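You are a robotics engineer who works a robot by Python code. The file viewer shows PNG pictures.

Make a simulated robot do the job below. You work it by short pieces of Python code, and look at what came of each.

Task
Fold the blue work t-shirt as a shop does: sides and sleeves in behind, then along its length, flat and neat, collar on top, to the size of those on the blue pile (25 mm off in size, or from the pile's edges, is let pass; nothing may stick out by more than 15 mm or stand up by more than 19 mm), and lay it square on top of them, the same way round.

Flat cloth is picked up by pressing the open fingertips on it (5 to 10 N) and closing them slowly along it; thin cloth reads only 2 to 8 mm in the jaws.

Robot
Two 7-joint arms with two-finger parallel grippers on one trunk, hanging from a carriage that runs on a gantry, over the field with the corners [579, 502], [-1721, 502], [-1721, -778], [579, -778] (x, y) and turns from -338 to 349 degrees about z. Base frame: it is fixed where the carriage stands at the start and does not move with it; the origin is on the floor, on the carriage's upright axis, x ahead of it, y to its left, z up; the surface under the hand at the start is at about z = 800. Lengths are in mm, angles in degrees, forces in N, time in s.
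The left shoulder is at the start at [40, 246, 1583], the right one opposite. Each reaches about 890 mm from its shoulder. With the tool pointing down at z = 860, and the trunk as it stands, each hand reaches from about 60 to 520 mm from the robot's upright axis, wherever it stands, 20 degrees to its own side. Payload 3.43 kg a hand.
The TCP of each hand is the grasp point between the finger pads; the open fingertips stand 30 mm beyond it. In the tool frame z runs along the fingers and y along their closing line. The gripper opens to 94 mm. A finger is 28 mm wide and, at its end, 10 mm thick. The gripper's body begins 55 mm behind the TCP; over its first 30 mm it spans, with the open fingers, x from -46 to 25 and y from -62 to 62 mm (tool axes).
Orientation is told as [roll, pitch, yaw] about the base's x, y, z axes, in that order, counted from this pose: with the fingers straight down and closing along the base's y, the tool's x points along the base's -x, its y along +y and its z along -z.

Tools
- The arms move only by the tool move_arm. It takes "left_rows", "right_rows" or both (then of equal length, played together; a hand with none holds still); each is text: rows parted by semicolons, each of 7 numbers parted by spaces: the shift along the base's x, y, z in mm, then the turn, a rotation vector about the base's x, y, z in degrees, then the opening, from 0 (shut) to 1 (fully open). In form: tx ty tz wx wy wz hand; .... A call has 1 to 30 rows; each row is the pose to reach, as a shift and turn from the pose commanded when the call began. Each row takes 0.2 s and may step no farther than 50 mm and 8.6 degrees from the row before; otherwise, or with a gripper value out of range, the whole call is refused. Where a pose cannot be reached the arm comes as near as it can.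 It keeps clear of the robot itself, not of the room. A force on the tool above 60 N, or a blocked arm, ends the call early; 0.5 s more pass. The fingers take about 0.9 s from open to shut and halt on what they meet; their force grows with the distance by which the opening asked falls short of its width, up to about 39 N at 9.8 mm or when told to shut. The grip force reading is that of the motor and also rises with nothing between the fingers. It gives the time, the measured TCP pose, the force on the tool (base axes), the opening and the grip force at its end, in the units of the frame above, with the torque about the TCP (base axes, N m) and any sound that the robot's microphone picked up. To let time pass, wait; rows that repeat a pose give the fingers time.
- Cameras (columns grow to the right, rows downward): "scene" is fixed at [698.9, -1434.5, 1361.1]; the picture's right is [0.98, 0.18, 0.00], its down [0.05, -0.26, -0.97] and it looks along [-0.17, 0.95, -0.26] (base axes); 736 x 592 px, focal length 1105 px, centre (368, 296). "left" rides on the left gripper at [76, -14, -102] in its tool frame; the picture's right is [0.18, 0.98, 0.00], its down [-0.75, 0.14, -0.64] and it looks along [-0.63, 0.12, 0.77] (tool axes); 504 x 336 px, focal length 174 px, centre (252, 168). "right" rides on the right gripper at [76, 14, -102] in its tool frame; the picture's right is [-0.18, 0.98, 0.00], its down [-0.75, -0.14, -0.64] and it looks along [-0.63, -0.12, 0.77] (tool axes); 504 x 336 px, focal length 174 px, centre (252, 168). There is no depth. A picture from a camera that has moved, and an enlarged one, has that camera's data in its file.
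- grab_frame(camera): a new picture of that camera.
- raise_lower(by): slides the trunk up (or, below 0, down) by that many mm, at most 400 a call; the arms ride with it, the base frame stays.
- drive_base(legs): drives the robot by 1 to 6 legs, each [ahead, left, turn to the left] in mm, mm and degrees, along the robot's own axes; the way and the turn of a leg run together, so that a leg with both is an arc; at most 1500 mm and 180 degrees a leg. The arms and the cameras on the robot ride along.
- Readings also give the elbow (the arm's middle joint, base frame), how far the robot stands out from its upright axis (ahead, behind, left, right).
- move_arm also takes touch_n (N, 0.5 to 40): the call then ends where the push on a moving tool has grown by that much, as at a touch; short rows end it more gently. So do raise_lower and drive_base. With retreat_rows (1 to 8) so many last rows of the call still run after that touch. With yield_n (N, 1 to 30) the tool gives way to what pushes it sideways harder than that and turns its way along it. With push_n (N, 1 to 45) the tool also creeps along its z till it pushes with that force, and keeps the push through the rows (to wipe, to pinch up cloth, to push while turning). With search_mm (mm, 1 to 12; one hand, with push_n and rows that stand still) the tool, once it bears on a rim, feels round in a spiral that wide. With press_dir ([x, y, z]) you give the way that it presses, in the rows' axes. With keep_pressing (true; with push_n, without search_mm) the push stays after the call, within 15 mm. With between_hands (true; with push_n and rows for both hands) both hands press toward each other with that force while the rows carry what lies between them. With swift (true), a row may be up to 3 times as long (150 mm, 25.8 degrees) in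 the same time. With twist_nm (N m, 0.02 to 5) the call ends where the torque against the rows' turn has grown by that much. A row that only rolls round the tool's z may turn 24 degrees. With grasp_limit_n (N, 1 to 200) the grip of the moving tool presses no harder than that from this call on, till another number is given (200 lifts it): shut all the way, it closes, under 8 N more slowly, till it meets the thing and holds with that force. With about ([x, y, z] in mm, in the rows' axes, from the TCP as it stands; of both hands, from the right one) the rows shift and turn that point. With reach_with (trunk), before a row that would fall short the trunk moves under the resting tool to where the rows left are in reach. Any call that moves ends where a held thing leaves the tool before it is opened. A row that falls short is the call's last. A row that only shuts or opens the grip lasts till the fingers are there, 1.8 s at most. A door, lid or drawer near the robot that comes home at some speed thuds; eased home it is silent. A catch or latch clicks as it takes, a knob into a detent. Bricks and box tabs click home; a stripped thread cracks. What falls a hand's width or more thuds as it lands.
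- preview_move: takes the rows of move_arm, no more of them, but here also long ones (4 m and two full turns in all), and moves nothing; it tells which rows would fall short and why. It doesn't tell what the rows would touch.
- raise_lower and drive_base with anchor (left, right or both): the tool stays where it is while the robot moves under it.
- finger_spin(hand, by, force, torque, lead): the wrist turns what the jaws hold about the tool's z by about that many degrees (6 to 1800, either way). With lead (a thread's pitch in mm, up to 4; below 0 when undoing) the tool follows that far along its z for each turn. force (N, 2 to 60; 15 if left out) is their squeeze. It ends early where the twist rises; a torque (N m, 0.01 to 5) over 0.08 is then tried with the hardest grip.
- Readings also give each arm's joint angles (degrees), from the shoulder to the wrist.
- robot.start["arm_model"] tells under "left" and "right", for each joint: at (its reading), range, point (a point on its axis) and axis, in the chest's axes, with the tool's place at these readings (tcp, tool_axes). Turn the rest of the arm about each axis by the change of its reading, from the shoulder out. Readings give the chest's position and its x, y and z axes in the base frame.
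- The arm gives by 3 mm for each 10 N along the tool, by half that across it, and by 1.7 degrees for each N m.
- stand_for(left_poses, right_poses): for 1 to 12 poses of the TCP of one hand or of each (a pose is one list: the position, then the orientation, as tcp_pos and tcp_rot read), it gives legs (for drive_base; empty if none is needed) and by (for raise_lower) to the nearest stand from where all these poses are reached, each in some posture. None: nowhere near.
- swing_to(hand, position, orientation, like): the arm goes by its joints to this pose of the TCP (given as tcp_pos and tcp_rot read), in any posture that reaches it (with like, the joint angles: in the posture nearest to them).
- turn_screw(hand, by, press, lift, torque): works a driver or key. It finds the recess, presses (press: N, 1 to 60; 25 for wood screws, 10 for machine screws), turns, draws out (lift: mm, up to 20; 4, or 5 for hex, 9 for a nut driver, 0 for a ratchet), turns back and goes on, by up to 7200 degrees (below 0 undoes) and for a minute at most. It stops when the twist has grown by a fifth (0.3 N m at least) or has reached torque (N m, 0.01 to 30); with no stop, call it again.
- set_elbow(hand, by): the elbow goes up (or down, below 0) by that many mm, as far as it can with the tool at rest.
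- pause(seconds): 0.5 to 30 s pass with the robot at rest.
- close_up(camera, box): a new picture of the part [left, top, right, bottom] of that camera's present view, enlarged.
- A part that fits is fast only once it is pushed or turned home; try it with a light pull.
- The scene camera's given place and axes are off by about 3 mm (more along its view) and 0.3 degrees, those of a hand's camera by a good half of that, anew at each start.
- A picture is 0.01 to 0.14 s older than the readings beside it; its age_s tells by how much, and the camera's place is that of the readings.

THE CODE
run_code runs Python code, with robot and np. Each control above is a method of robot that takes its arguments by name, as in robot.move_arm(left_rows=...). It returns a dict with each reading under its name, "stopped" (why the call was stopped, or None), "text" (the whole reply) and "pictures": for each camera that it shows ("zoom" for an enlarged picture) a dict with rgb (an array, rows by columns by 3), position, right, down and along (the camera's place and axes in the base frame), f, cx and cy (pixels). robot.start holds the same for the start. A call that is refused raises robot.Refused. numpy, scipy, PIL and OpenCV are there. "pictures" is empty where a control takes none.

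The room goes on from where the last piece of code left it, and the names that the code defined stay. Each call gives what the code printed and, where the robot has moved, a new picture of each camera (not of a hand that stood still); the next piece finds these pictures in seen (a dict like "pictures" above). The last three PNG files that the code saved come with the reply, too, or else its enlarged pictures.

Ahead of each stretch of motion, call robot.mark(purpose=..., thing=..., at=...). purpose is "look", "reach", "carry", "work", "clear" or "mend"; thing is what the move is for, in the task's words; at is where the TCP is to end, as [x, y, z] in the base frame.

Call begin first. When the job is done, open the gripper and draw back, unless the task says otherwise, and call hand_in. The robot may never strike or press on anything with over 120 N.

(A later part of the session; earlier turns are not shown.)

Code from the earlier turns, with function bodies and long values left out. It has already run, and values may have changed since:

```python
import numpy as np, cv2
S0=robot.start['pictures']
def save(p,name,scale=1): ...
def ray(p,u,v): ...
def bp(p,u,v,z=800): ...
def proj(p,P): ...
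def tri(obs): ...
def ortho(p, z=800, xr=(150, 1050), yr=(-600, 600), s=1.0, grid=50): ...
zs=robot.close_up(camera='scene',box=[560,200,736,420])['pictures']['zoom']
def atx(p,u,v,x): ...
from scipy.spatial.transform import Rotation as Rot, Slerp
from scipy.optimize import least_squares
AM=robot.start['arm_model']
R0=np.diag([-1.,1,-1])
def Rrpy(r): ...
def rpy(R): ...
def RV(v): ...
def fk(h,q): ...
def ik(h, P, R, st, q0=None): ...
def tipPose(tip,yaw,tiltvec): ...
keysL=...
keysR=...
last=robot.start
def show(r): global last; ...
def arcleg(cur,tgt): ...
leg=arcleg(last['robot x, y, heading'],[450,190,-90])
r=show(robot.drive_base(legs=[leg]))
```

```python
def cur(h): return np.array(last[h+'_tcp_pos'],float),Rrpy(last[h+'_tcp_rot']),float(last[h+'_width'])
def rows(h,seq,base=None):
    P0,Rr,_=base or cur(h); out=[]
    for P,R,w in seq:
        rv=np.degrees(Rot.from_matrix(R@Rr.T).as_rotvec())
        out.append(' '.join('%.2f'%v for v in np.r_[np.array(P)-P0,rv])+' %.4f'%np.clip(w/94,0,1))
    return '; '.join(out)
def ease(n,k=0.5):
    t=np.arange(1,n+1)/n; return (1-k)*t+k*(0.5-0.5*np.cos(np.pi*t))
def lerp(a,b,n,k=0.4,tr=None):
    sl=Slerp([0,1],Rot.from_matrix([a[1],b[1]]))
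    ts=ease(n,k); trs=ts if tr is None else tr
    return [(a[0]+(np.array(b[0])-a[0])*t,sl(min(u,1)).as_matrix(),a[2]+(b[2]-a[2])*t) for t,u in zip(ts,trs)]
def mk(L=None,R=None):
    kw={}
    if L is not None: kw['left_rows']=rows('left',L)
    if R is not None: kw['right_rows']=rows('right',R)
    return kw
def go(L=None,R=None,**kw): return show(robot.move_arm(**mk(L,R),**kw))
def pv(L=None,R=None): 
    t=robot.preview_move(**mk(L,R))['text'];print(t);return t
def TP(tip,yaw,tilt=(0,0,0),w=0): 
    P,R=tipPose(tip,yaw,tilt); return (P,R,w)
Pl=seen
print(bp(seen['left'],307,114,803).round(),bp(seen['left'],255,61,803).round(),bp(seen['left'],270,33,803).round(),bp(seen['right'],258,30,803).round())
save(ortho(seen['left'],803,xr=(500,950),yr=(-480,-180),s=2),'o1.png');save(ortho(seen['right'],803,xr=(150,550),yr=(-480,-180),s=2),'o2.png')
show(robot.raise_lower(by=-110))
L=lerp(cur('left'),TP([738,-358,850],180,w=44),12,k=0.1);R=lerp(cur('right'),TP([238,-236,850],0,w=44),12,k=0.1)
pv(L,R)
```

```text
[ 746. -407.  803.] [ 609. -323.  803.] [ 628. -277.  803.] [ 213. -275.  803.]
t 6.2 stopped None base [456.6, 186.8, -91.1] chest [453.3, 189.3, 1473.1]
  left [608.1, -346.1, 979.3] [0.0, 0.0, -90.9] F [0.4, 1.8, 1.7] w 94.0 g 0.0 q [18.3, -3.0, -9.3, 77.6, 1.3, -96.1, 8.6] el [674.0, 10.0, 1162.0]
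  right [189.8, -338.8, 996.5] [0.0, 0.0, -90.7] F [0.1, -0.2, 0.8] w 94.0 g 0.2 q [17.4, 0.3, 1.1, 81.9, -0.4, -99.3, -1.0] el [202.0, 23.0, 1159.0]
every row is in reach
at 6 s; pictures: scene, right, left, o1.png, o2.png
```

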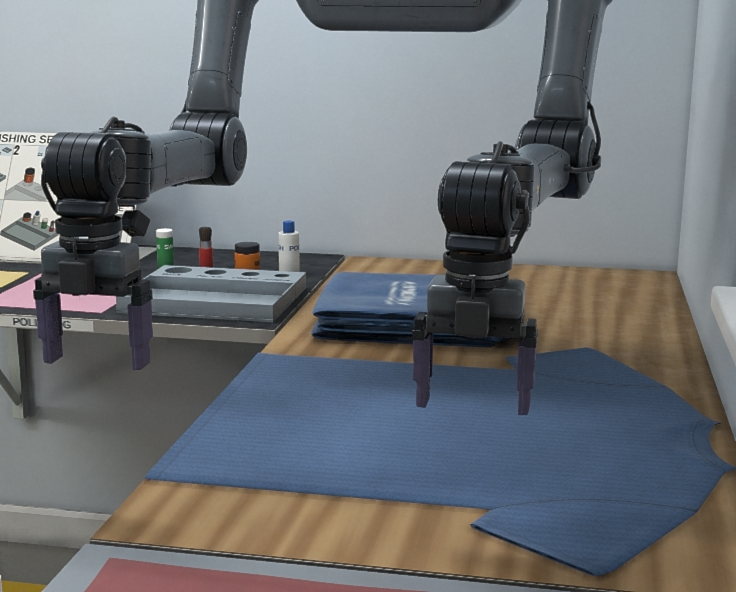

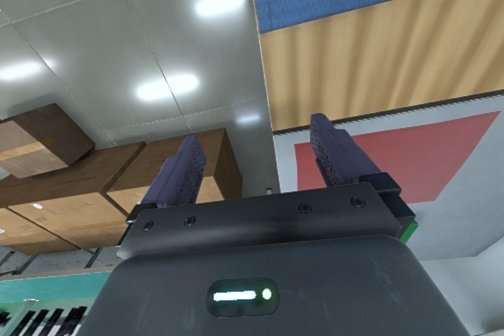

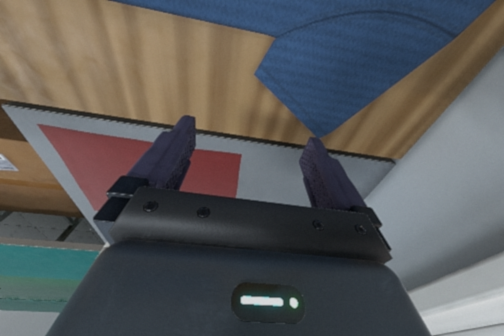

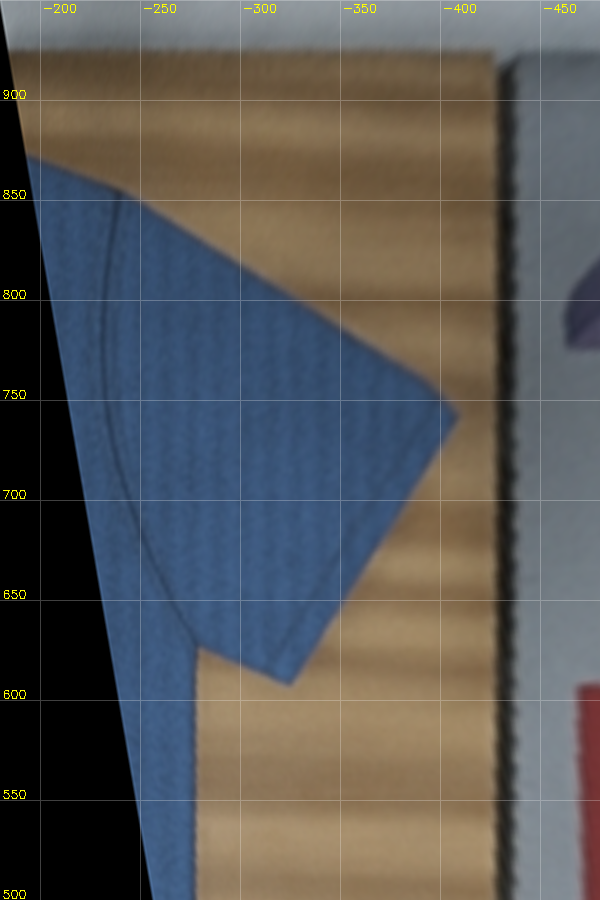

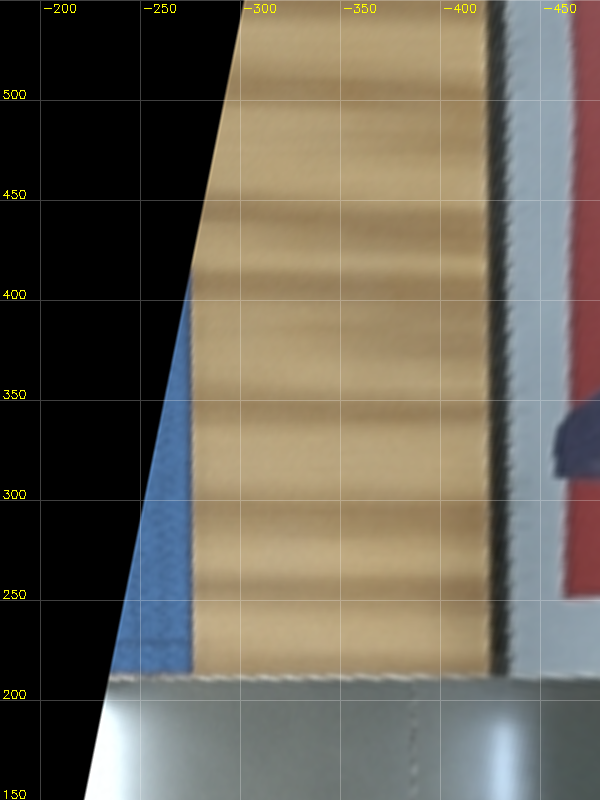

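```python
robot.mark(purpose='reach',thing='blue work t-shirt, right sleeve and hem corner',at=[738,-360,833])
L=lerp(cur('left'),TP([738,-360,822],180,w=44),12,k=0.1);R=lerp(cur('right'),TP([240,-240,822],0,w=44),12,k=0.1)
r=go(L,R)
```

```text
t 9.2 stopped None base [456.6, 186.8, -91.1] chest [453.4, 189.4, 1473.1]
  left [738.1, -359.6, 852.0] [0.3, -0.2, 179.9] F [1.9, -0.7, 1.5] w 43.8 g 0.0 q [29.5, 11.9, -8.7, 41.2, -36.7, -64.7, -53.2] el [761.0, -46.0, 1199.0]
  right [240.1, -239.5, 851.5] [-0.1, 0.0, 0.1] F [-0.1, -0.2, 0.2] w 44.0 g 0.2 q [5.9, 7.2, -8.4, 74.5, -37.0, -76.7, -47.1] el [167.0, 88.0, 1141.0]
at 9 s; pictures: scene, right, left
```

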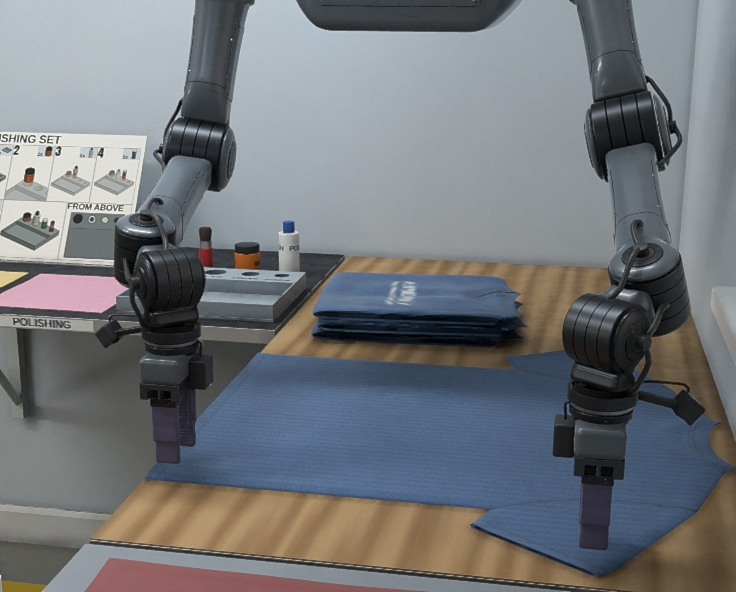

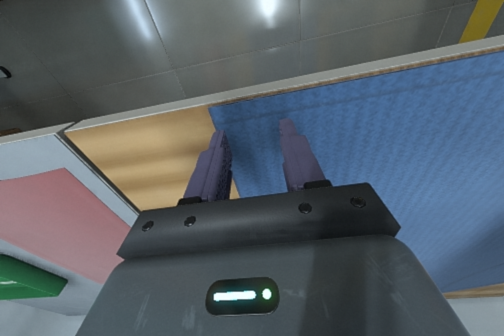

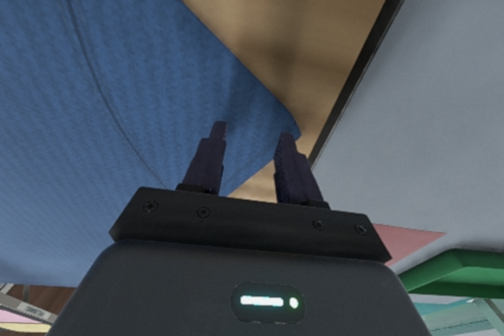

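```python
def tipof(h):
    P,R,w=cur(h); return P+30*R[:,2]
save(ortho(seen['left'],803,xr=(600,880),yr=(-450,-200),s=2),'o1.png');save(ortho(seen['right'],803,xr=(150,400),yr=(-350,-50),s=2),'o2.png')
robot.mark(purpose='reach',thing='blue work t-shirt, right sleeve and hem corner',at=[738,-360,833])
L=[TP([738,-360,z],180,w=44) for z in (817,813,812,812,812,812)];R=[TP([240,-240,z],0,w=44) for z in (817,813,812,812,812,812)]
r=go(L,R,push_n=7);print(r['text'])
```

```text
t 10.9 stopped None base [456.6, 186.8, -91.1] chest [453.3, 189.4, 1473.1]
  left [737.9, -359.8, 837.8] [-0.3, 0.2, 179.9] F [1.2, -0.4, 2.0] w 43.8 g 0.0 q [31.8, 11.3, -10.8, 35.2, -33.3, -61.7, -55.7] el [756.0, -58.0, 1206.0]
  right [239.9, -239.9, 832.2] [0.0, 0.0, 0.0] F [0.3, 1.1, 4.1] w 44.0 g 0.5 q [7.3, 8.4, -11.4, 70.1, -34.5, -72.9, -47.3] el [162.0, 81.0, 1144.0]
clock: 10.9
left_tcp_pos: [737.9, -359.8, 837.8]
left_tcp_rot: [-0.3, 0.2, 179.9]
left_ft_force: [1.2, -0.4, 2.0]
left_mean force: [1.68, -0.52, 1.91]
left_moment: [-0.06, 0.21, -0.21]
left_width: 43.8
left_finger_force: 0.0
left_joint angles: [31.8, 11.3, -10.8, 35.2, -33.3, -61.7, -55.7]
left_elbow: [756.0, -58.0, 1206.0]
right_tcp_pos: [239.9, -239.9, 832.2]
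right_tcp_rot: [0.0, 0.0, 0.0]
right_ft_force: [0.3, 1.1, 4.1]
right_mean force: [0.18, 0.21, 2.02]
right_moment: [0.06, 0.09, 0.06]
right_width: 44.0
right_finger_force: 0.5
right_joint angles: [7.3, 8.4, -11.4, 70.1, -34.5, -72.9, -47.3]
right_elbow: [162.0, 81.0, 1144.0]
left joints allow a turn about the tool's z of: [150.0, -340.0]
right joints allow a turn about the tool's z of: [150.0, -230.0]
trunk travel left (down, up): [-626.0, 155.0]
robot x, y, heading: [456.6, 186.8, -91.1]
stands out: [600.0, 90.0, 400.0, 350.0]
chest position: [453.3, 189.4, 1473.1]
chest axes: [[-0.0165, -0.9999, 0.0], [0.9999, -0.0165, 0.0], [0.0, 0.0, 1.0]]
at 11 s; pictures: scene, right, left, o1.png, o2.png
```

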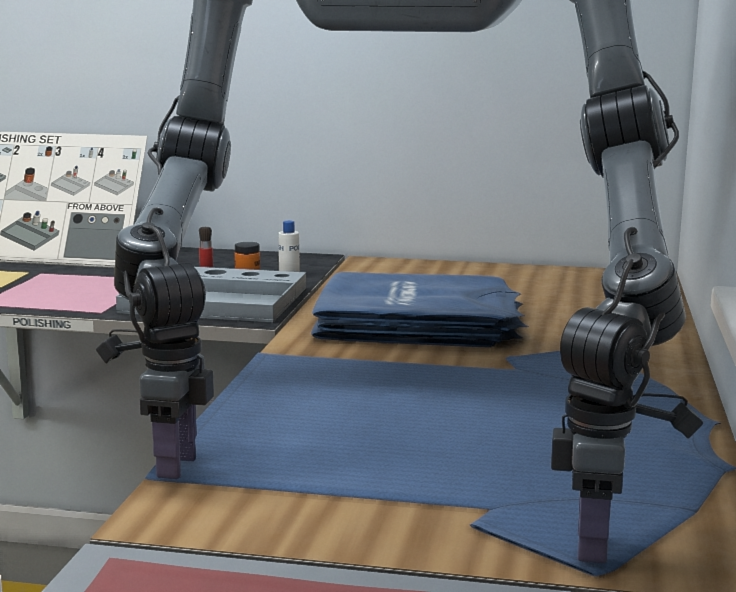

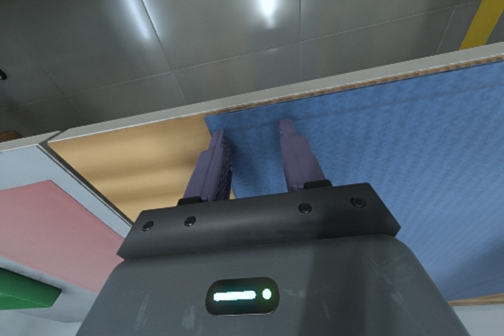

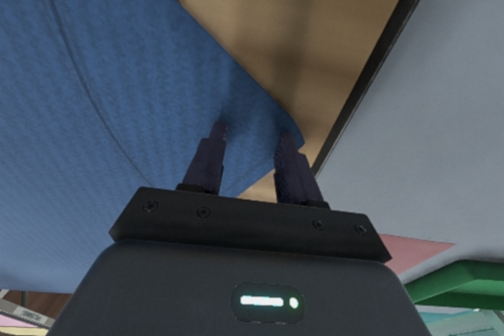

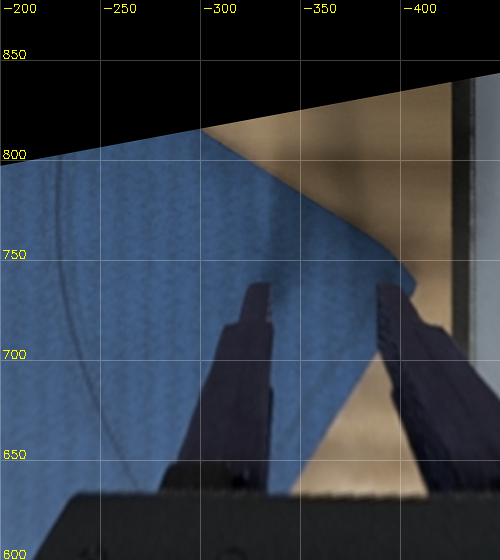

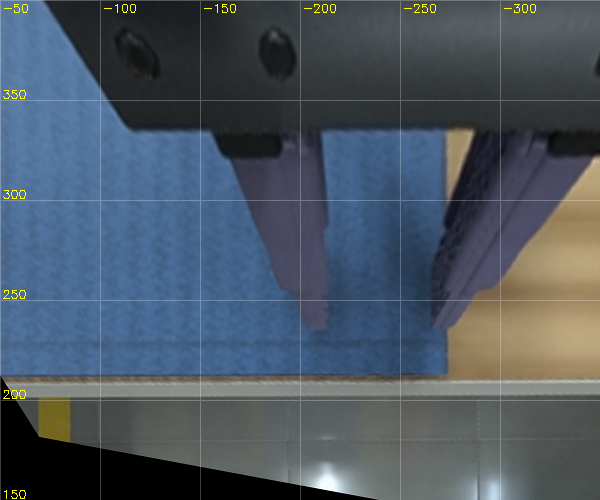

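```python
L=[TP([738,-360,z],180,w=44) for z in (804,802.5,802.5,802.5,802.5)];R=[TP([240,-240,z],0,w=44) for z in (802,802,802,802,802)]
r=go(L,R,push_n=7);print(r['left_mean force'],r['right_mean force'])
```

```text
t 12.2 stopped None base [456.6, 186.8, -91.1] chest [453.3, 189.5, 1473.2]
  left [737.8, -360.9, 832.4] [-0.3, 0.2, 179.9] F [0.5, 2.0, 8.3] w 43.6 g 0.1 q [33.0, 11.0, -11.5, 32.3, -31.8, -60.1, -57.0] el [754.0, -63.0, 1210.0]
  right [240.0, -240.0, 831.9] [0.1, 0.0, 0.0] F [-0.1, 1.5, 7.4] w 44.0 g 0.1 q [7.5, 8.3, -11.4, 69.9, -34.5, -72.9, -47.3] el [162.0, 80.0, 1144.0]
[0.26, 0.51, 5.75] [0.36, 1.47, 6.8]
at 13 s; pictures: scene, left
```

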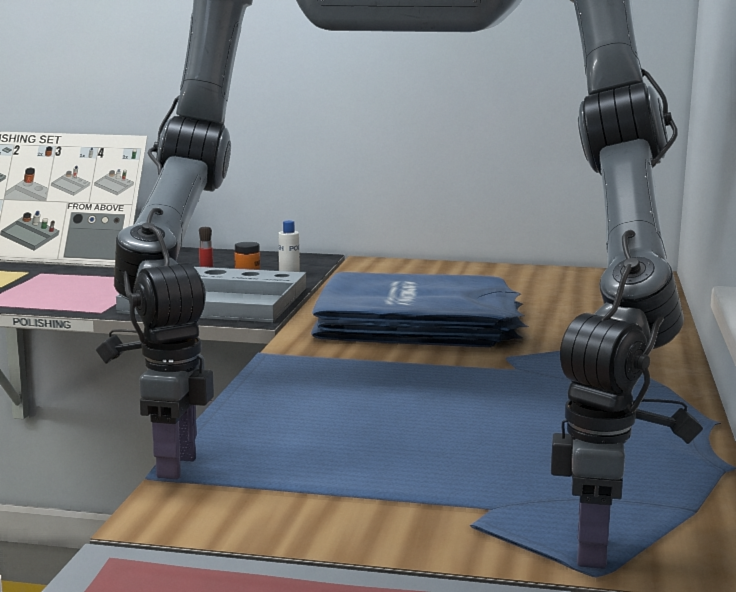

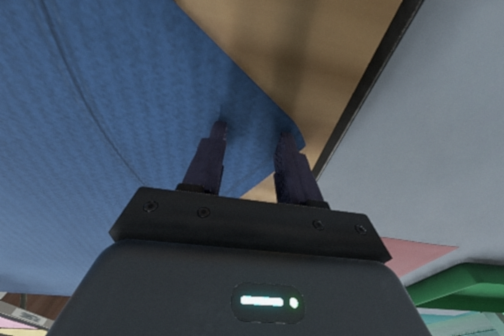

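```python
def pinchrows(w0,dvec,n=11,extra=3):
    out=[]
    for i in range(1,n+1):
        w=w0*(1-i/n); s=(w0-max(w,6))/2
        d=np.array(dvec,float)*s
        out.append('%.2f %.2f %.2f 0 0 0 %.4f'%(d[0],d[1],d[2],w/94))
    return '; '.join(out+[out[-1]]*extra)
robot.mark(purpose='reach',thing='blue work t-shirt, right sleeve and hem corner',at=[738,-342,832])
r=show(robot.move_arm(left_rows=pinchrows(44,[0,1,0]),right_rows=pinchrows(44,[0,1,0]),push_n=7))
a=robot.close_up(camera='left',box=[170,70,350,190]);b=robot.close_up(camera='right',box=[170,70,350,190]);c=robot.close_up(camera='scene',box=[460,460,660,592])
```

```text
t 21.3 stopped None base [456.6, 186.8, -91.1] chest [453.4, 188.6, 1473.1]
  left [737.4, -343.5, 832.7] [0.4, -0.2, -179.8] F [0.0, 0.5, 6.9] w 4.4 g 7.0 q [27.1, 12.3, -10.1, 41.8, -35.5, -62.3, -52.8] el [763.0, -34.0, 1191.0]
  right [240.1, -224.4, 832.1] [-0.1, 0.0, -0.2] F [2.5, -1.2, 7.2] w 5.2 g 6.1 q [4.4, 8.9, -11.2, 73.5, -34.9, -73.2, -46.3] el [159.0, 98.0, 1141.0]
at 21 s; pictures: scene, right, left, 026_zoom.png, 027_zoom.png, 028_zoom.png
```

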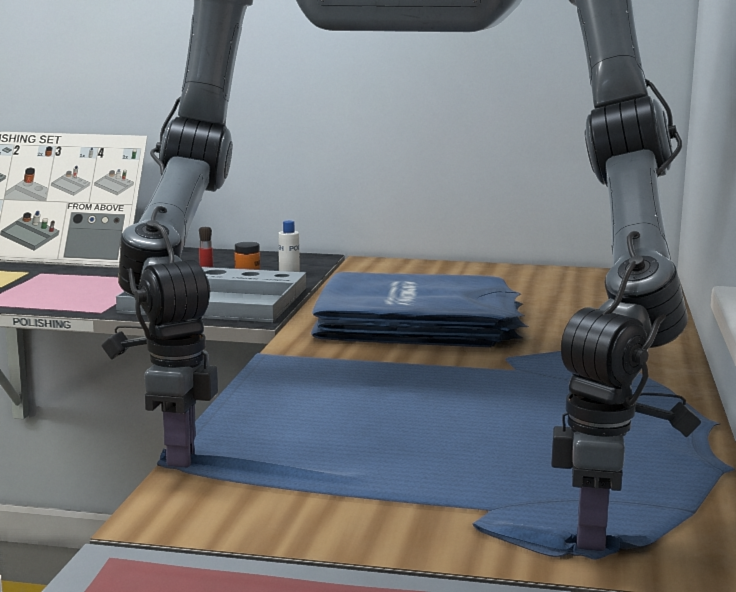

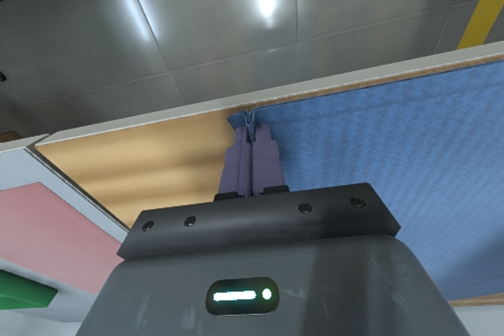

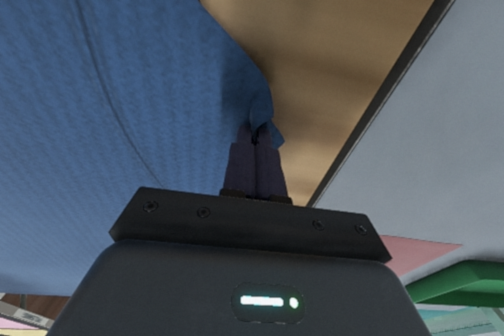

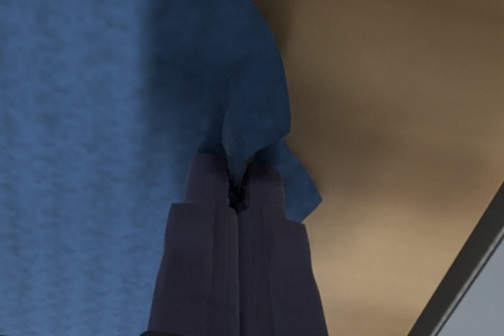

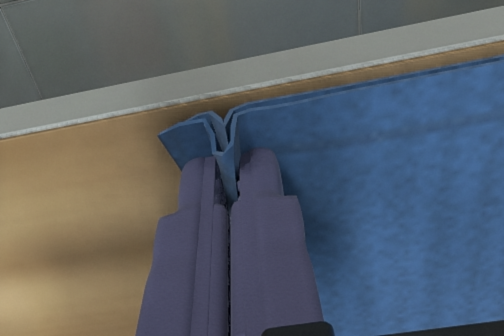

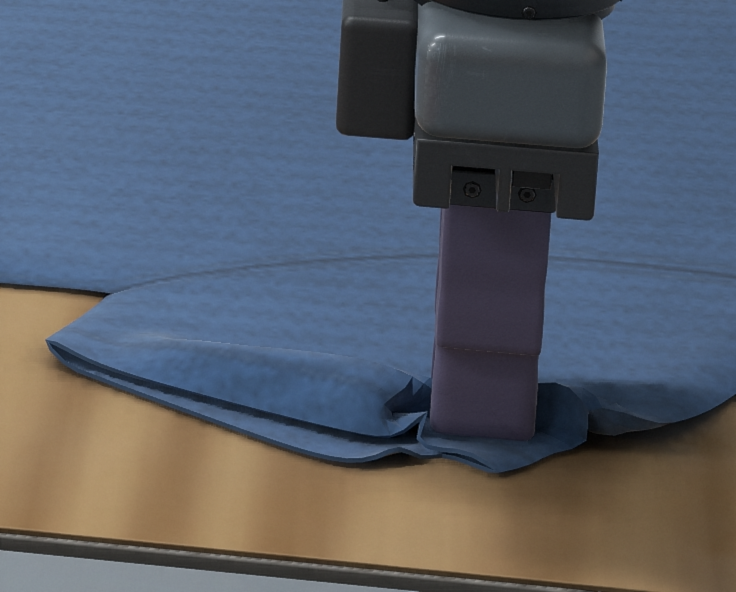

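```python
def arcpath(p0,p1,yaw,tilt1,n=20,hk=0.85,tilt0=(0,0,0),k=0.5,h=None):
    p0=np.array(p0,float);p1=np.array(p1,float);r=np.linalg.norm((p1-p0)[:2])/2;out=[]
    H=hk*r if h is None else h
    for t in ease(n,k):
        s=0.75*(0.5-0.5*np.cos(np.pi*t))+0.25*t
        p=p0+(p1-p0)*s; p[2]+=H*np.sin(np.pi*t)
        out.append(TP(p,yaw,np.array(tilt0)+(np.array(tilt1)-np.array(tilt0))*t,0))
    return out
# the commanded pose lies about 2 mm under the measured one after the press
def lift2(seq,dz=2): return [(P+[0,0,dz],R,w) for P,R,w in seq]
L=lift2(arcpath(tipof('left'),[738,-8,819],180,[-40,0,0]));R=lift2(arcpath(tipof('right'),[240,-120,819],0,[-40,0,0]))
if 'every row' in pv(L,R):
    robot.mark(purpose='work',thing='blue work t-shirt, right side and sleeve',at=list(L[-1][0]))
    r=go(L,R); print(tipof('left'),tipof('right'))
```

```text
every row is in reach
t 24.6 stopped stopped in row 15 (left hand): the arm was blocked; the commanded pose is now the measured one base [456.6, 186.8, -91.1] chest [453.2, 189.5, 1473.7]
  left [735.3, -80.6, 962.3] [26.2, 0.0, 179.7] F [0.2, -0.8, 1.4] w 4.2 g 7.3 q [-43.6, 28.9, -4.3, 126.5, -9.0, -54.0, -53.4] el [864.0, 325.0, 1237.0]
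  right [240.5, -129.9, 878.1] [-26.7, 0.1, 0.0] F [-0.4, 0.7, 0.0] w 4.8 g 5.1 q [-15.0, 35.9, -40.7, 106.0, 9.3, -52.8, -46.5] el [25.0, 208.0, 1191.0]
[735.23064874 -93.84499402 935.38224891] [ 240.45322321 -143.37956996  851.29889917]
at 25 s; pictures: scene, right, left
```

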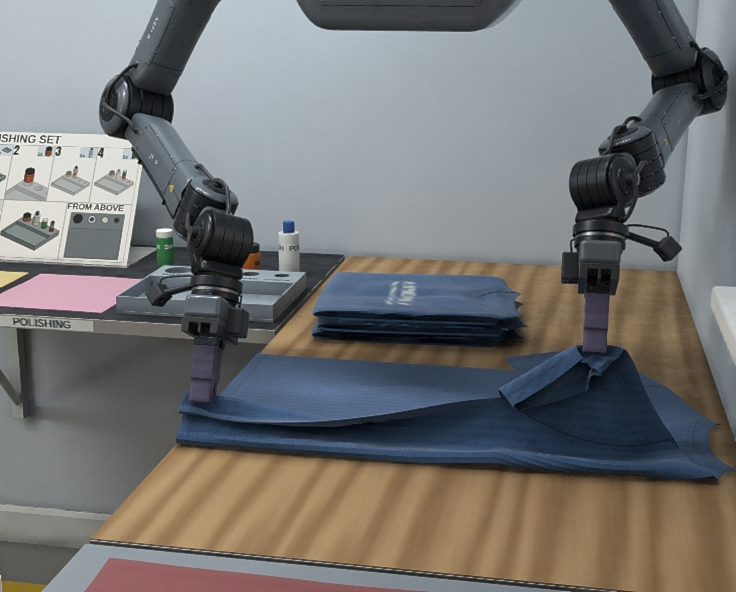

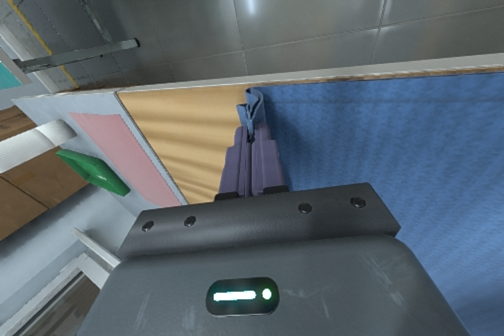

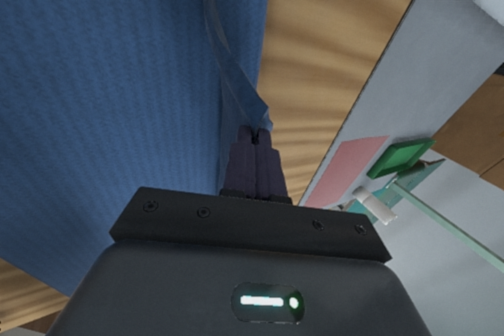

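```python
def stance(): 
    c=last['chest position'];a=last['chest axes'];return [c[0],c[1],np.degrees(np.arctan2(a[0][1],a[0][0])),c[2]]
def jac(h,q):
    p,r,_=fk(h,q);J=np.zeros((6,7))
    for i in range(7):
        d=np.zeros(7);d[i]=0.01;p2,r2,_=fk(h,q+d)
        J[:3,i]=(p2-p)/np.radians(.01);J[3:,i]=200*cv2.Rodrigues(r2@r.T)[0].ravel()/np.radians(.01)
    return p,r,J
def follow(h,q,seq,st,W=None,qh=None,kn=0.0):
    q=np.array(q,float);out=[];W=np.ones(7) if W is None else np.array(W)
    sts=st if isinstance(st[0],(list,tuple,np.ndarray)) else [st]*len(seq)
    for (P,R,w),s in zip(seq,sts):
        Rb=RV([0,0,s[2]]);c=np.array([s[0],s[1],s[3]]);Pl=Rb.T@(P-c);Rl=Rb.T@R
        for it in range(4):
            p,r,J=jac(h,q);e=np.r_[Pl-p,200*cv2.Rodrigues(Rl@r.T)[0].ravel()]
            Wi=np.diag(1/W);Jp=Wi@J.T@np.linalg.inv(J@Wi@J.T+1*np.eye(6))
            q=q+np.degrees(Jp@e)*(0.5 if it==0 else 1)
            if qh is not None and it<2: q=q+kn*(np.eye(7)-Jp@J)@(np.array(qh)-q)
        out.append((q.copy(),fk(h,q)[2]@Rb.T+c))
    return out
st=stance()
qL0=[27.1,12.3,-10.1,41.8,-35.5,-62.3,-52.8];qR0=[4.4,8.9,-11.2,73.5,-34.9,-73.2,-46.3]
for name,qh,kn in (('leastnorm',None,0),('home',[17,0,0,80,0,-97,0],0.1),('home',[17,0,0,80,0,-97,0],0.5),('mid',[52,62,0,73,0,0,0],0.02)):
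    a=follow('left',qL0,L[:13],st,qh=qh,kn=kn)[-1];b=follow('right',qR0,R[:13],st,qh=qh,kn=kn)[-1]
    print(name,kn,a[0].round(),a[1][3].round(),b[0].round(),b[1][3].round())
    A=lerp((np.array([608.1,-346.1,979.3]),Rrpy([0,0,-90.9]),94),TP([738,-360,822],180,w=44),12);B=lerp((np.array([189.8,-338.8,996.5]),Rrpy([0,0,-90.7]),94),TP([240,-240,822],0,w=44),12)
    print('    approach',follow('left',[18.3,-3.0,-9.3,77.6,1.3,-96.1,8.6],A,st,qh=qh,kn=kn)[-1][0].round(),follow('right',[17.4,0.3,1.1,81.9,-0.4,-99.3,-1.0],B,st,qh=qh,kn=kn)[-1][0].round())
print(L[12][0],R[12][0])
# swivel circle now
q=np.array(last['left_joint angles'],float)
for i in range(8):
    p,r,J=jac('left',q);n=np.linalg.svd(J)[2][-1];n*=-np.sign(n[1]);q=q+n*8
    print(q.round(),(fk('left',q)[2]@RV([0,0,st[2]]).T+[st[0],st[1],st[3]])[3].round())
print(last['text'])
```

```text
leastnorm 0 [-45.  29.  -5. 127.  -5. -52. -56.] [ 864.  333. 1243.] [-16.  36. -40. 106.  10. -52. -48.] [  26.  211. 1191.]
    approach [ 30.  12.  -9.  41. -36. -65. -54.] [  6.   7.  -8.  74. -37. -77. -47.]
home 0.1 [-45.  32.  -6. 127.  -4. -52. -54.] [ 877.  326. 1247.] [-12.  39. -45. 106.  10. -53. -42.] [  11.  192. 1198.]
    approach [ 29.  11.  -7.  41. -34. -66. -56.] [  7.   8.  -9.  74. -39. -76. -45.]
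home 0.5 [-43.  41. -12. 127.  -0. -52. -47.] [ 917.  298. 1262.] [-11.  39. -46. 106.  10. -53. -42.] [   9.  190. 1199.]
    approach [ 29.  11.  -7.  42. -33. -66. -57.] [  7.   8.  -9.  74. -41. -76. -43.]
mid 0.02 [-43.  40. -12. 127.  -1. -52. -47.] [ 913.  301. 1261.] [ -9.  42. -50. 106.  10. -53. -38.] [  -0.  177. 1204.]
    approach [ 31.  13. -11.  39. -39. -63. -50.] [  7.   8.  -9.  74. -39. -76. -44.]
[737.82853695 -75.89467751 962.01341341] [ 240.02431154 -131.5694863   880.31785617]
[-44.  23.  -1. 126. -11. -54. -58.] [ 836.  338. 1229.]
[-45.  18.   2. 126. -13. -55. -63.] [ 807.  347. 1222.]
[-45.  12.   5. 126. -14. -55. -67.] [ 778.  354. 1217.]
[-44.   7.   7. 126. -16. -55. -72.] [ 747.  357. 1212.]
[-44.   1.  10. 126. -17. -56. -77.] [ 716.  358. 1208.]
[-43.  -4.  13. 126. -19. -56. -82.] [ 685.  355. 1206.]
[-42.  -9.  16. 126. -20. -57. -87.] [ 655.  350. 1205.]
[-41. -15.  19. 126. -21. -58. -92.] [ 626.  342. 1206.]
clock: 24.6
left_tcp_pos: [735.3, -80.6, 962.3]
left_tcp_rot: [26.2, 0.0, 179.7]
left_ft_force: [0.2, -0.8, 1.4]
left_moment: [-0.01, 0.06, -0.26]
left_width: 4.2
left_finger_force: 7.3
left_joint angles: [-43.6, 28.9, -4.3, 126.5, -9.0, -54.0, -53.4]
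left_elbow: [864.0, 325.0, 1237.0]
right_tcp_pos: [240.5, -129.9, 878.1]
right_tcp_rot: [-26.7, 0.1, 0.0]
right_ft_force: [-0.4, 0.7, 0.0]
right_moment: [-0.03, 0.02, -0.13]
right_width: 4.8
right_finger_force: 5.1
right_joint angles: [-15.0, 35.9, -40.7, 106.0, 9.3, -52.8, -46.5]
right_elbow: [25.0, 208.0, 1191.0]
left joints allow a turn about the tool's z of: [150.0, -90.0]
right joints allow a turn about the tool's z of: [120.0, -220.0]
the left forearm leant on something, up to 19 N
trunk travel left (down, up): [-627.0, 154.0]
robot x, y, heading: [456.6, 186.8, -91.1]
stands out: [350.0, 220.0, 480.0, 510.0]
chest position: [453.2, 189.5, 1473.7]
chest axes: [[-0.0165, -0.9999, -0.0001], [0.9999, -0.0165, -0.0002], [0.0002, -0.0001, 1.0]]
stops so far: 1
stopped in row 15 (left hand): the arm was blocked; the commanded pose is now the measured one
at 25 s; pictures: none, as the robot has not moved
```

```python
def sim(L=None,R=None,st=None,qL=None,qR=None,every=100):
    st=st or stance();res={}
    for h,seq,q in (('left',L,qL),('right',R,qR)):
        if seq is None: continue
        o=follow(h,last[h+'_joint angles'] if q is None else q,seq,st)
        Q=np.array([a for a,b in o]);PT=np.array([b for a,b in o]);rg=np.array(AM[h]['range'])
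        marg=np.minimum(Q-rg[:,0],rg[:,1]-Q).min(0)
        print(h,'end q',Q[-1].round(),'margin',marg.round(),'max x elbow/J5/J6',PT[:,3:6,0].max(0).round(),'elbow end',PT[-1,3].round(),'min elbow z',PT[:,3,2].min().round())
        res[h]=Q[-1]
    return res
robot.mark(purpose='mend',thing='left elbow off the wall',at=list(last['left_tcp_pos']))
r=show(robot.set_elbow(hand='left',by=-26))
def rest(p0,t0,p1,t1,yaw,n=9,bulge=0.0):
    p0=np.array(p0,float);p1=np.array(p1,float);out=[]
    for t in ease(n,0.5):
        p=p0+(p1-p0)*t; s=t+bulge*np.sin(np.pi*t); p[:2]=(p0+(p1-p0)*s)[:2]
        out.append(TP(p,yaw,np.array(t0)+(np.array(t1)-np.array(t0))*t,0))
    return out
L=rest(tipof('left'),[-26,0,0],[738,-8,820],[-40,0,0],180,bulge=0.13);R=rest(tipof('right'),[-26.7,0,0],[240,-120,820],[-40,0,0],0,bulge=0.1)
sim(L,R);pv(L,R)
```

```text
t 26.6 stopped None base [456.5, 186.8, -91.1] chest [453.0, 189.5, 1473.5]
  left [735.2, -80.7, 961.9] [26.2, 0.0, 179.8] F [-0.3, -1.3, 1.9] w 4.2 g 6.6 q [-44.1, 11.3, 5.1, 126.4, -14.6, -55.1, -68.3] el [771.0, 353.0, 1214.0]
  right [240.6, -129.8, 878.1] [-26.7, 0.1, 0.0] F [-0.1, 0.3, -1.9] w 4.8 g 5.5 q [-15.0, 35.9, -40.7, 106.0, 9.4, -52.9, -46.6] el [25.0, 208.0, 1191.0]
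left end q [-52.   8.  -0. 103.   1. -10. -81.] margin [ 13.  31. 143.  18.  73.  63.  91.] max x elbow/J5/J6 [771. 756. 738.] elbow end [ 750.  391. 1244.] min elbow z 1220.0
right end q [-18.  35. -51.  97.  33. -32. -56.] margin [ 48.  58.  96.  38.  51.  64. 116.] max x elbow/J5/J6 [ 35. 217. 240.] elbow end [  35.  227. 1189.] min elbow z 1189.0
every row is in reach
at 27 s; pictures: scene
```

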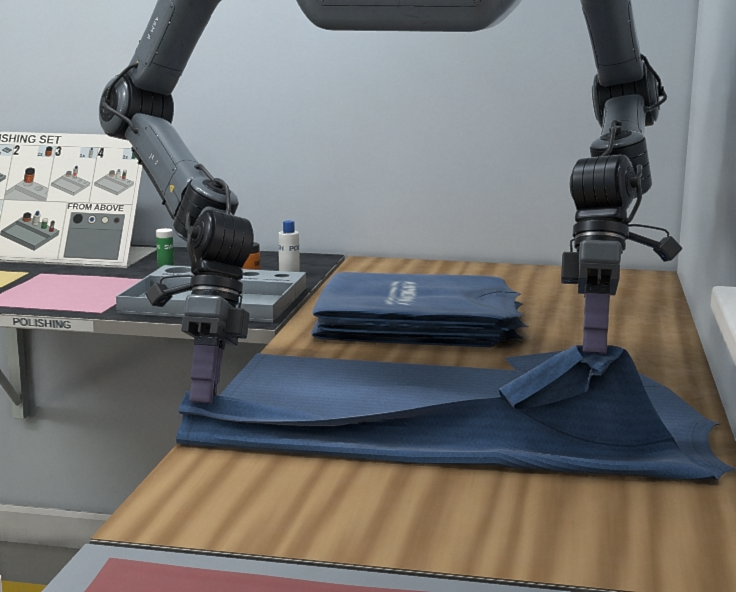

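```python
robot.mark(purpose='work',thing='blue work t-shirt, right side and sleeve',at=list(L[-1][0]))
r=go(L,R); print(tipof('left'),tipof('right'))
def sc(): return robot.grab_frame(camera='scene')['pictures']['scene']
z=robot.close_up(camera='scene',box=[150,300,736,592])['pictures']['zoom']
save(ortho(z,806,xr=(150,950),yr=(-350,400),s=1.2),'o1.png')
```

```text
t 29.5 stopped None base [456.6, 186.8, -91.1] chest [453.4, 189.4, 1473.6]
  left [738.7, 11.4, 844.0] [39.8, 0.1, 179.9] F [1.6, 0.4, 2.4] w 4.2 g 7.0 q [-52.4, 8.3, -0.5, 102.9, 1.5, -10.8, -81.5] el [751.0, 391.0, 1244.0]
  right [240.4, -101.4, 843.0] [-39.6, -0.2, 0.1] F [-0.1, -0.3, -1.1] w 4.8 g 4.5 q [-17.7, 34.8, -50.6, 97.3, 31.9, -32.1, -55.1] el [34.0, 226.0, 1189.0]
[738.7067111   -7.80333195 820.9515294 ] [ 240.5140631  -120.52254974  819.88474354]
at 30 s; pictures: scene, right, left, o1.png
```

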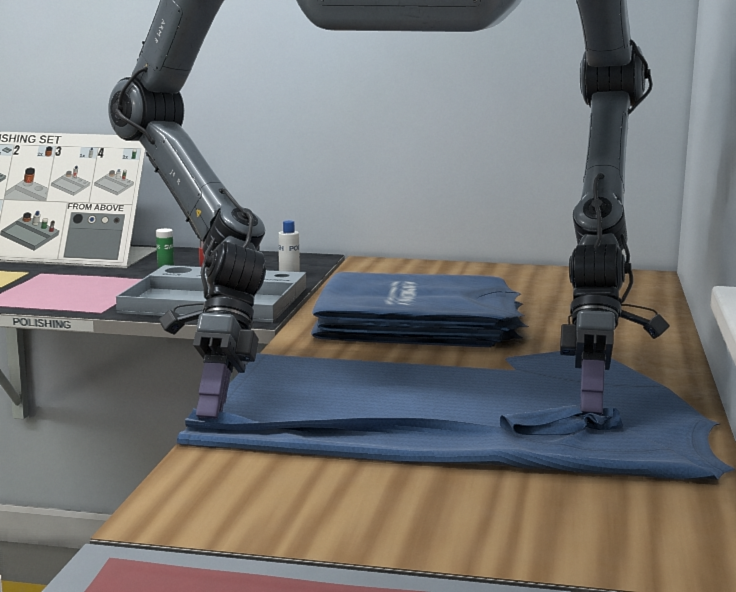

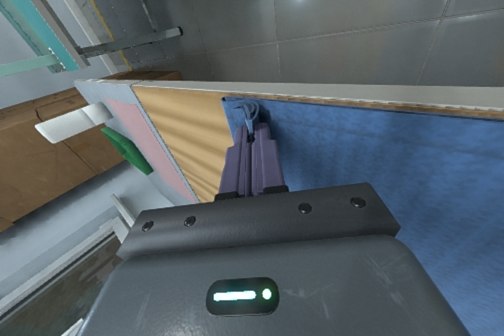

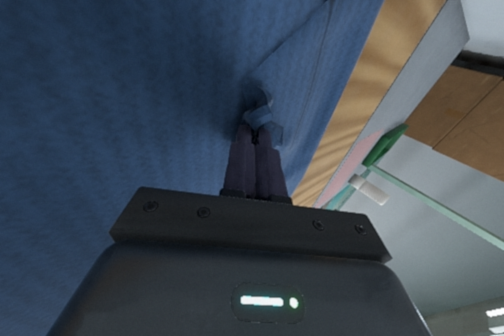

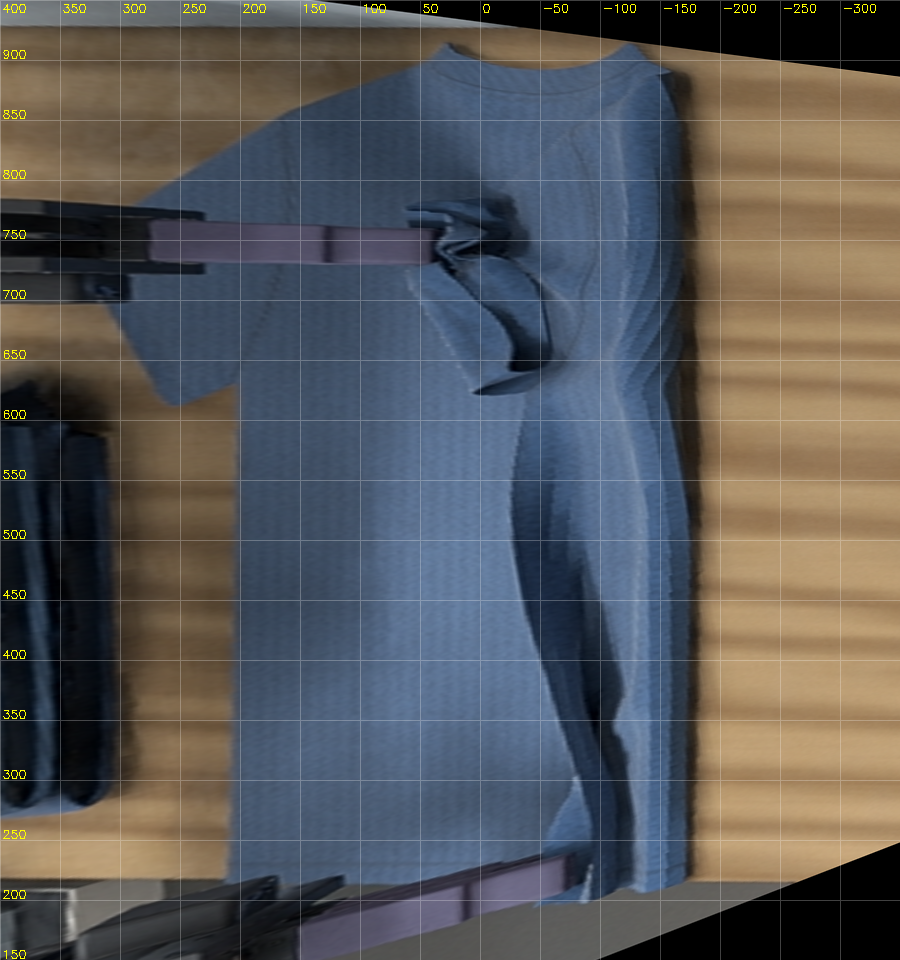

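```python
save(ortho(seen['left'],804,xr=(500,950),yr=(-300,100),s=1.8),'o1.png');save(ortho(seen['right'],804,xr=(150,550),yr=(-300,100),s=1.8),'o2.png')
a=robot.close_up(camera='scene',box=[160,370,460,490])['pictures']['zoom'];b=robot.close_up(camera='scene',box=[436,370,736,490])['pictures']['zoom']
c=robot.close_up(camera='right',box=[200,70,320,150])['pictures']['zoom']
def crop(p): 
    return p['rgb']
print(a['rgb'].shape)
save(np.vstack([a['rgb'][100:500],b['rgb'][100:500],cv2.resize(c['rgb'],(736,490))]),'o3.png')
```

```text
(592, 736, 3)
at 30 s; pictures: o1.png, o2.png, o3.png
```

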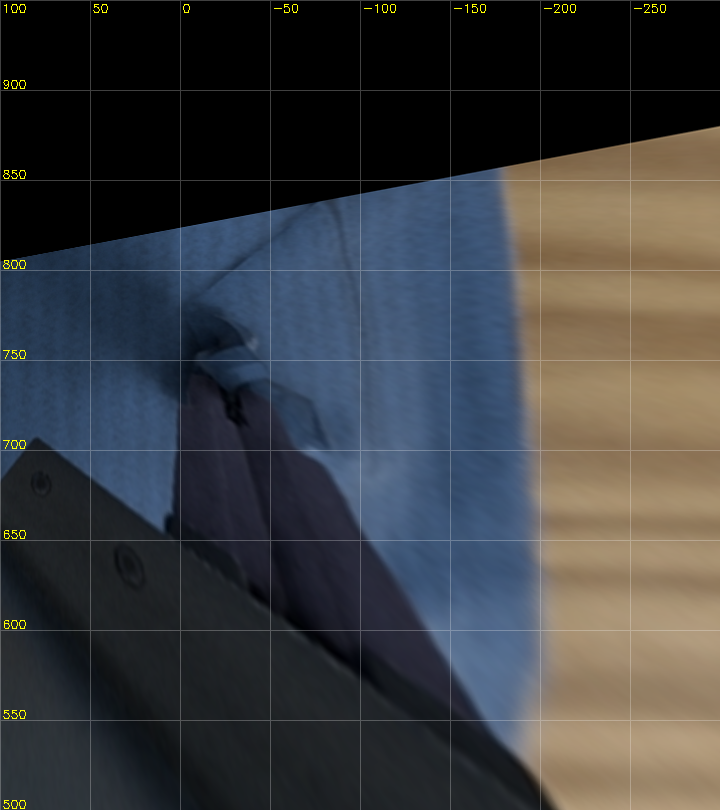

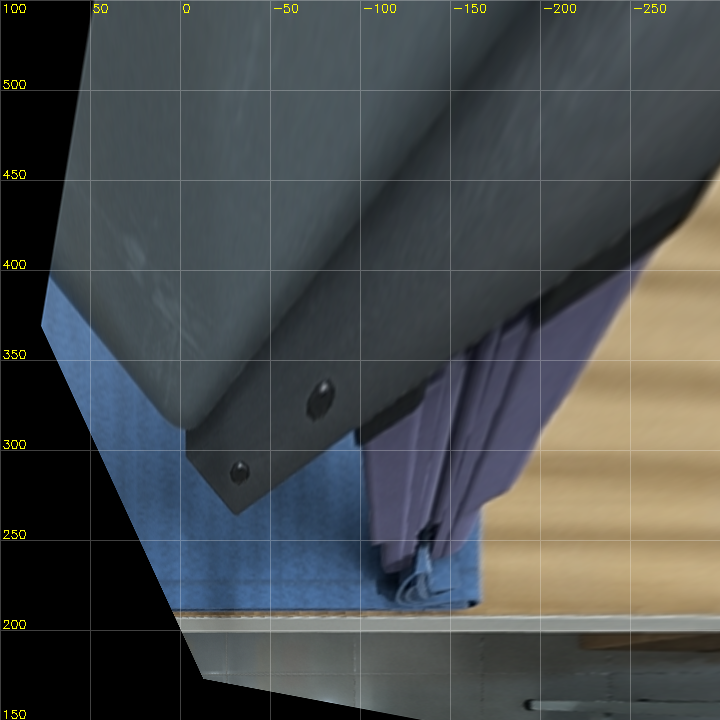

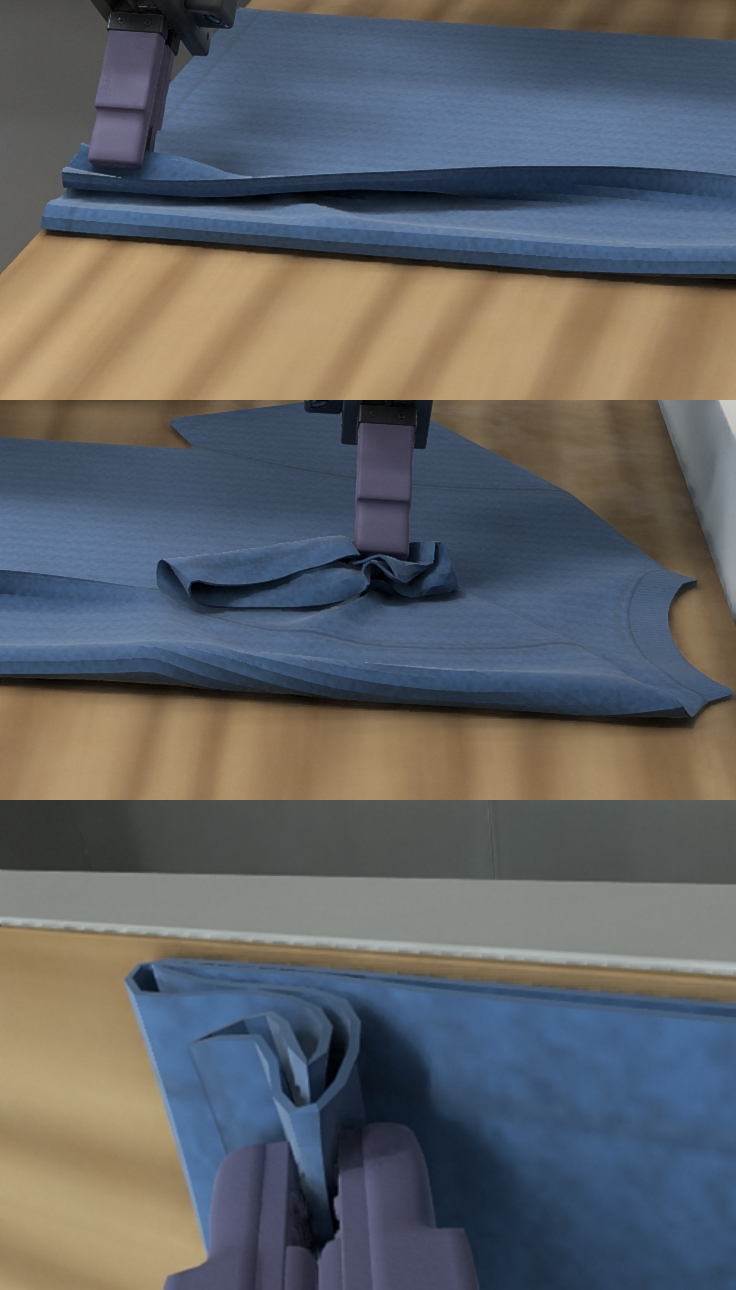

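```python
def release(h,yaw,tilt,dirv,w=34,far=70,up=55,tilt1=None):
    p=tipof(h);d=np.array(dirv,float);tilt=np.array(tilt,float);t1=tilt*0.6 if tilt1 is None else np.array(tilt1,float);out=[]
    for a,zz,ww,f in ((0,1,12,0),(1,3,20,0),(3,5,27,0),(7,7,w,0),(14,10,w,0),(26,16,w,0.15),(0.6*far,0.5*up,w+3,0.4),(0.85*far,0.8*up,w+6,0.7),(far,up,44,1)):
        out.append(TP(p+d*a+[0,0,zz],yaw,tilt+(t1-tilt)*f,ww))
    return out
L=release('left',180,[-40,0,0],[0,1,0],tilt1=[-22,0,0],far=60);R=release('right',0,[-40,0,0],[0,1,0],tilt1=[-22,0,0],far=80)
sim(L,R)
if 'every row' in pv(L,R):
    robot.mark(purpose='clear',thing='blue work t-shirt, right side and sleeve',at=list(L[-1][0]))
    r=go(L,R)
    a=robot.close_up(camera='scene',box=[160,370,460,490])['pictures']['zoom'];b=robot.close_up(camera='scene',box=[436,370,736,490])['pictures']['zoom']
    save(np.vstack([a['rgb'][100:500],b['rgb'][100:500]]),'o3.png')
```

```text
left end q [-63.  11.   2. 122.  -3. -37. -77.] margin [  3.  31. 145.  22.  81.  78.  91.] max x elbow/J5/J6 [768. 749. 739.] elbow end [ 768.  426. 1294.] min elbow z 1245.0
right end q [-26.  44. -46. 118.  21. -56. -50.] margin [ 40.  58.  96.  26.  49.  59. 115.] max x elbow/J5/J6 [ 35. 218. 240.] elbow end [  -9.  250. 1229.] min elbow z 1189.0
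every row is in reach
t 32.1 stopped None base [456.6, 186.8, -91.1] chest [453.4, 189.5, 1473.3]
  left [739.0, 63.8, 903.8] [22.2, 0.1, 180.0] F [-0.3, -0.2, 0.7] w 43.8 g 0.0 q [-62.9, 10.3, 2.1, 121.8, -3.2, -36.6, -77.2] el [765.0, 427.0, 1294.0]
  right [240.4, -28.9, 903.1] [-22.2, 0.4, 0.2] F [-0.1, 0.3, -0.3] w 44.2 g 0.0 q [-25.7, 43.5, -46.2, 118.3, 22.6, -56.0, -51.2] el [-9.0, 251.0, 1228.0]
at 32 s; pictures: scene, right, left, o3.png
```

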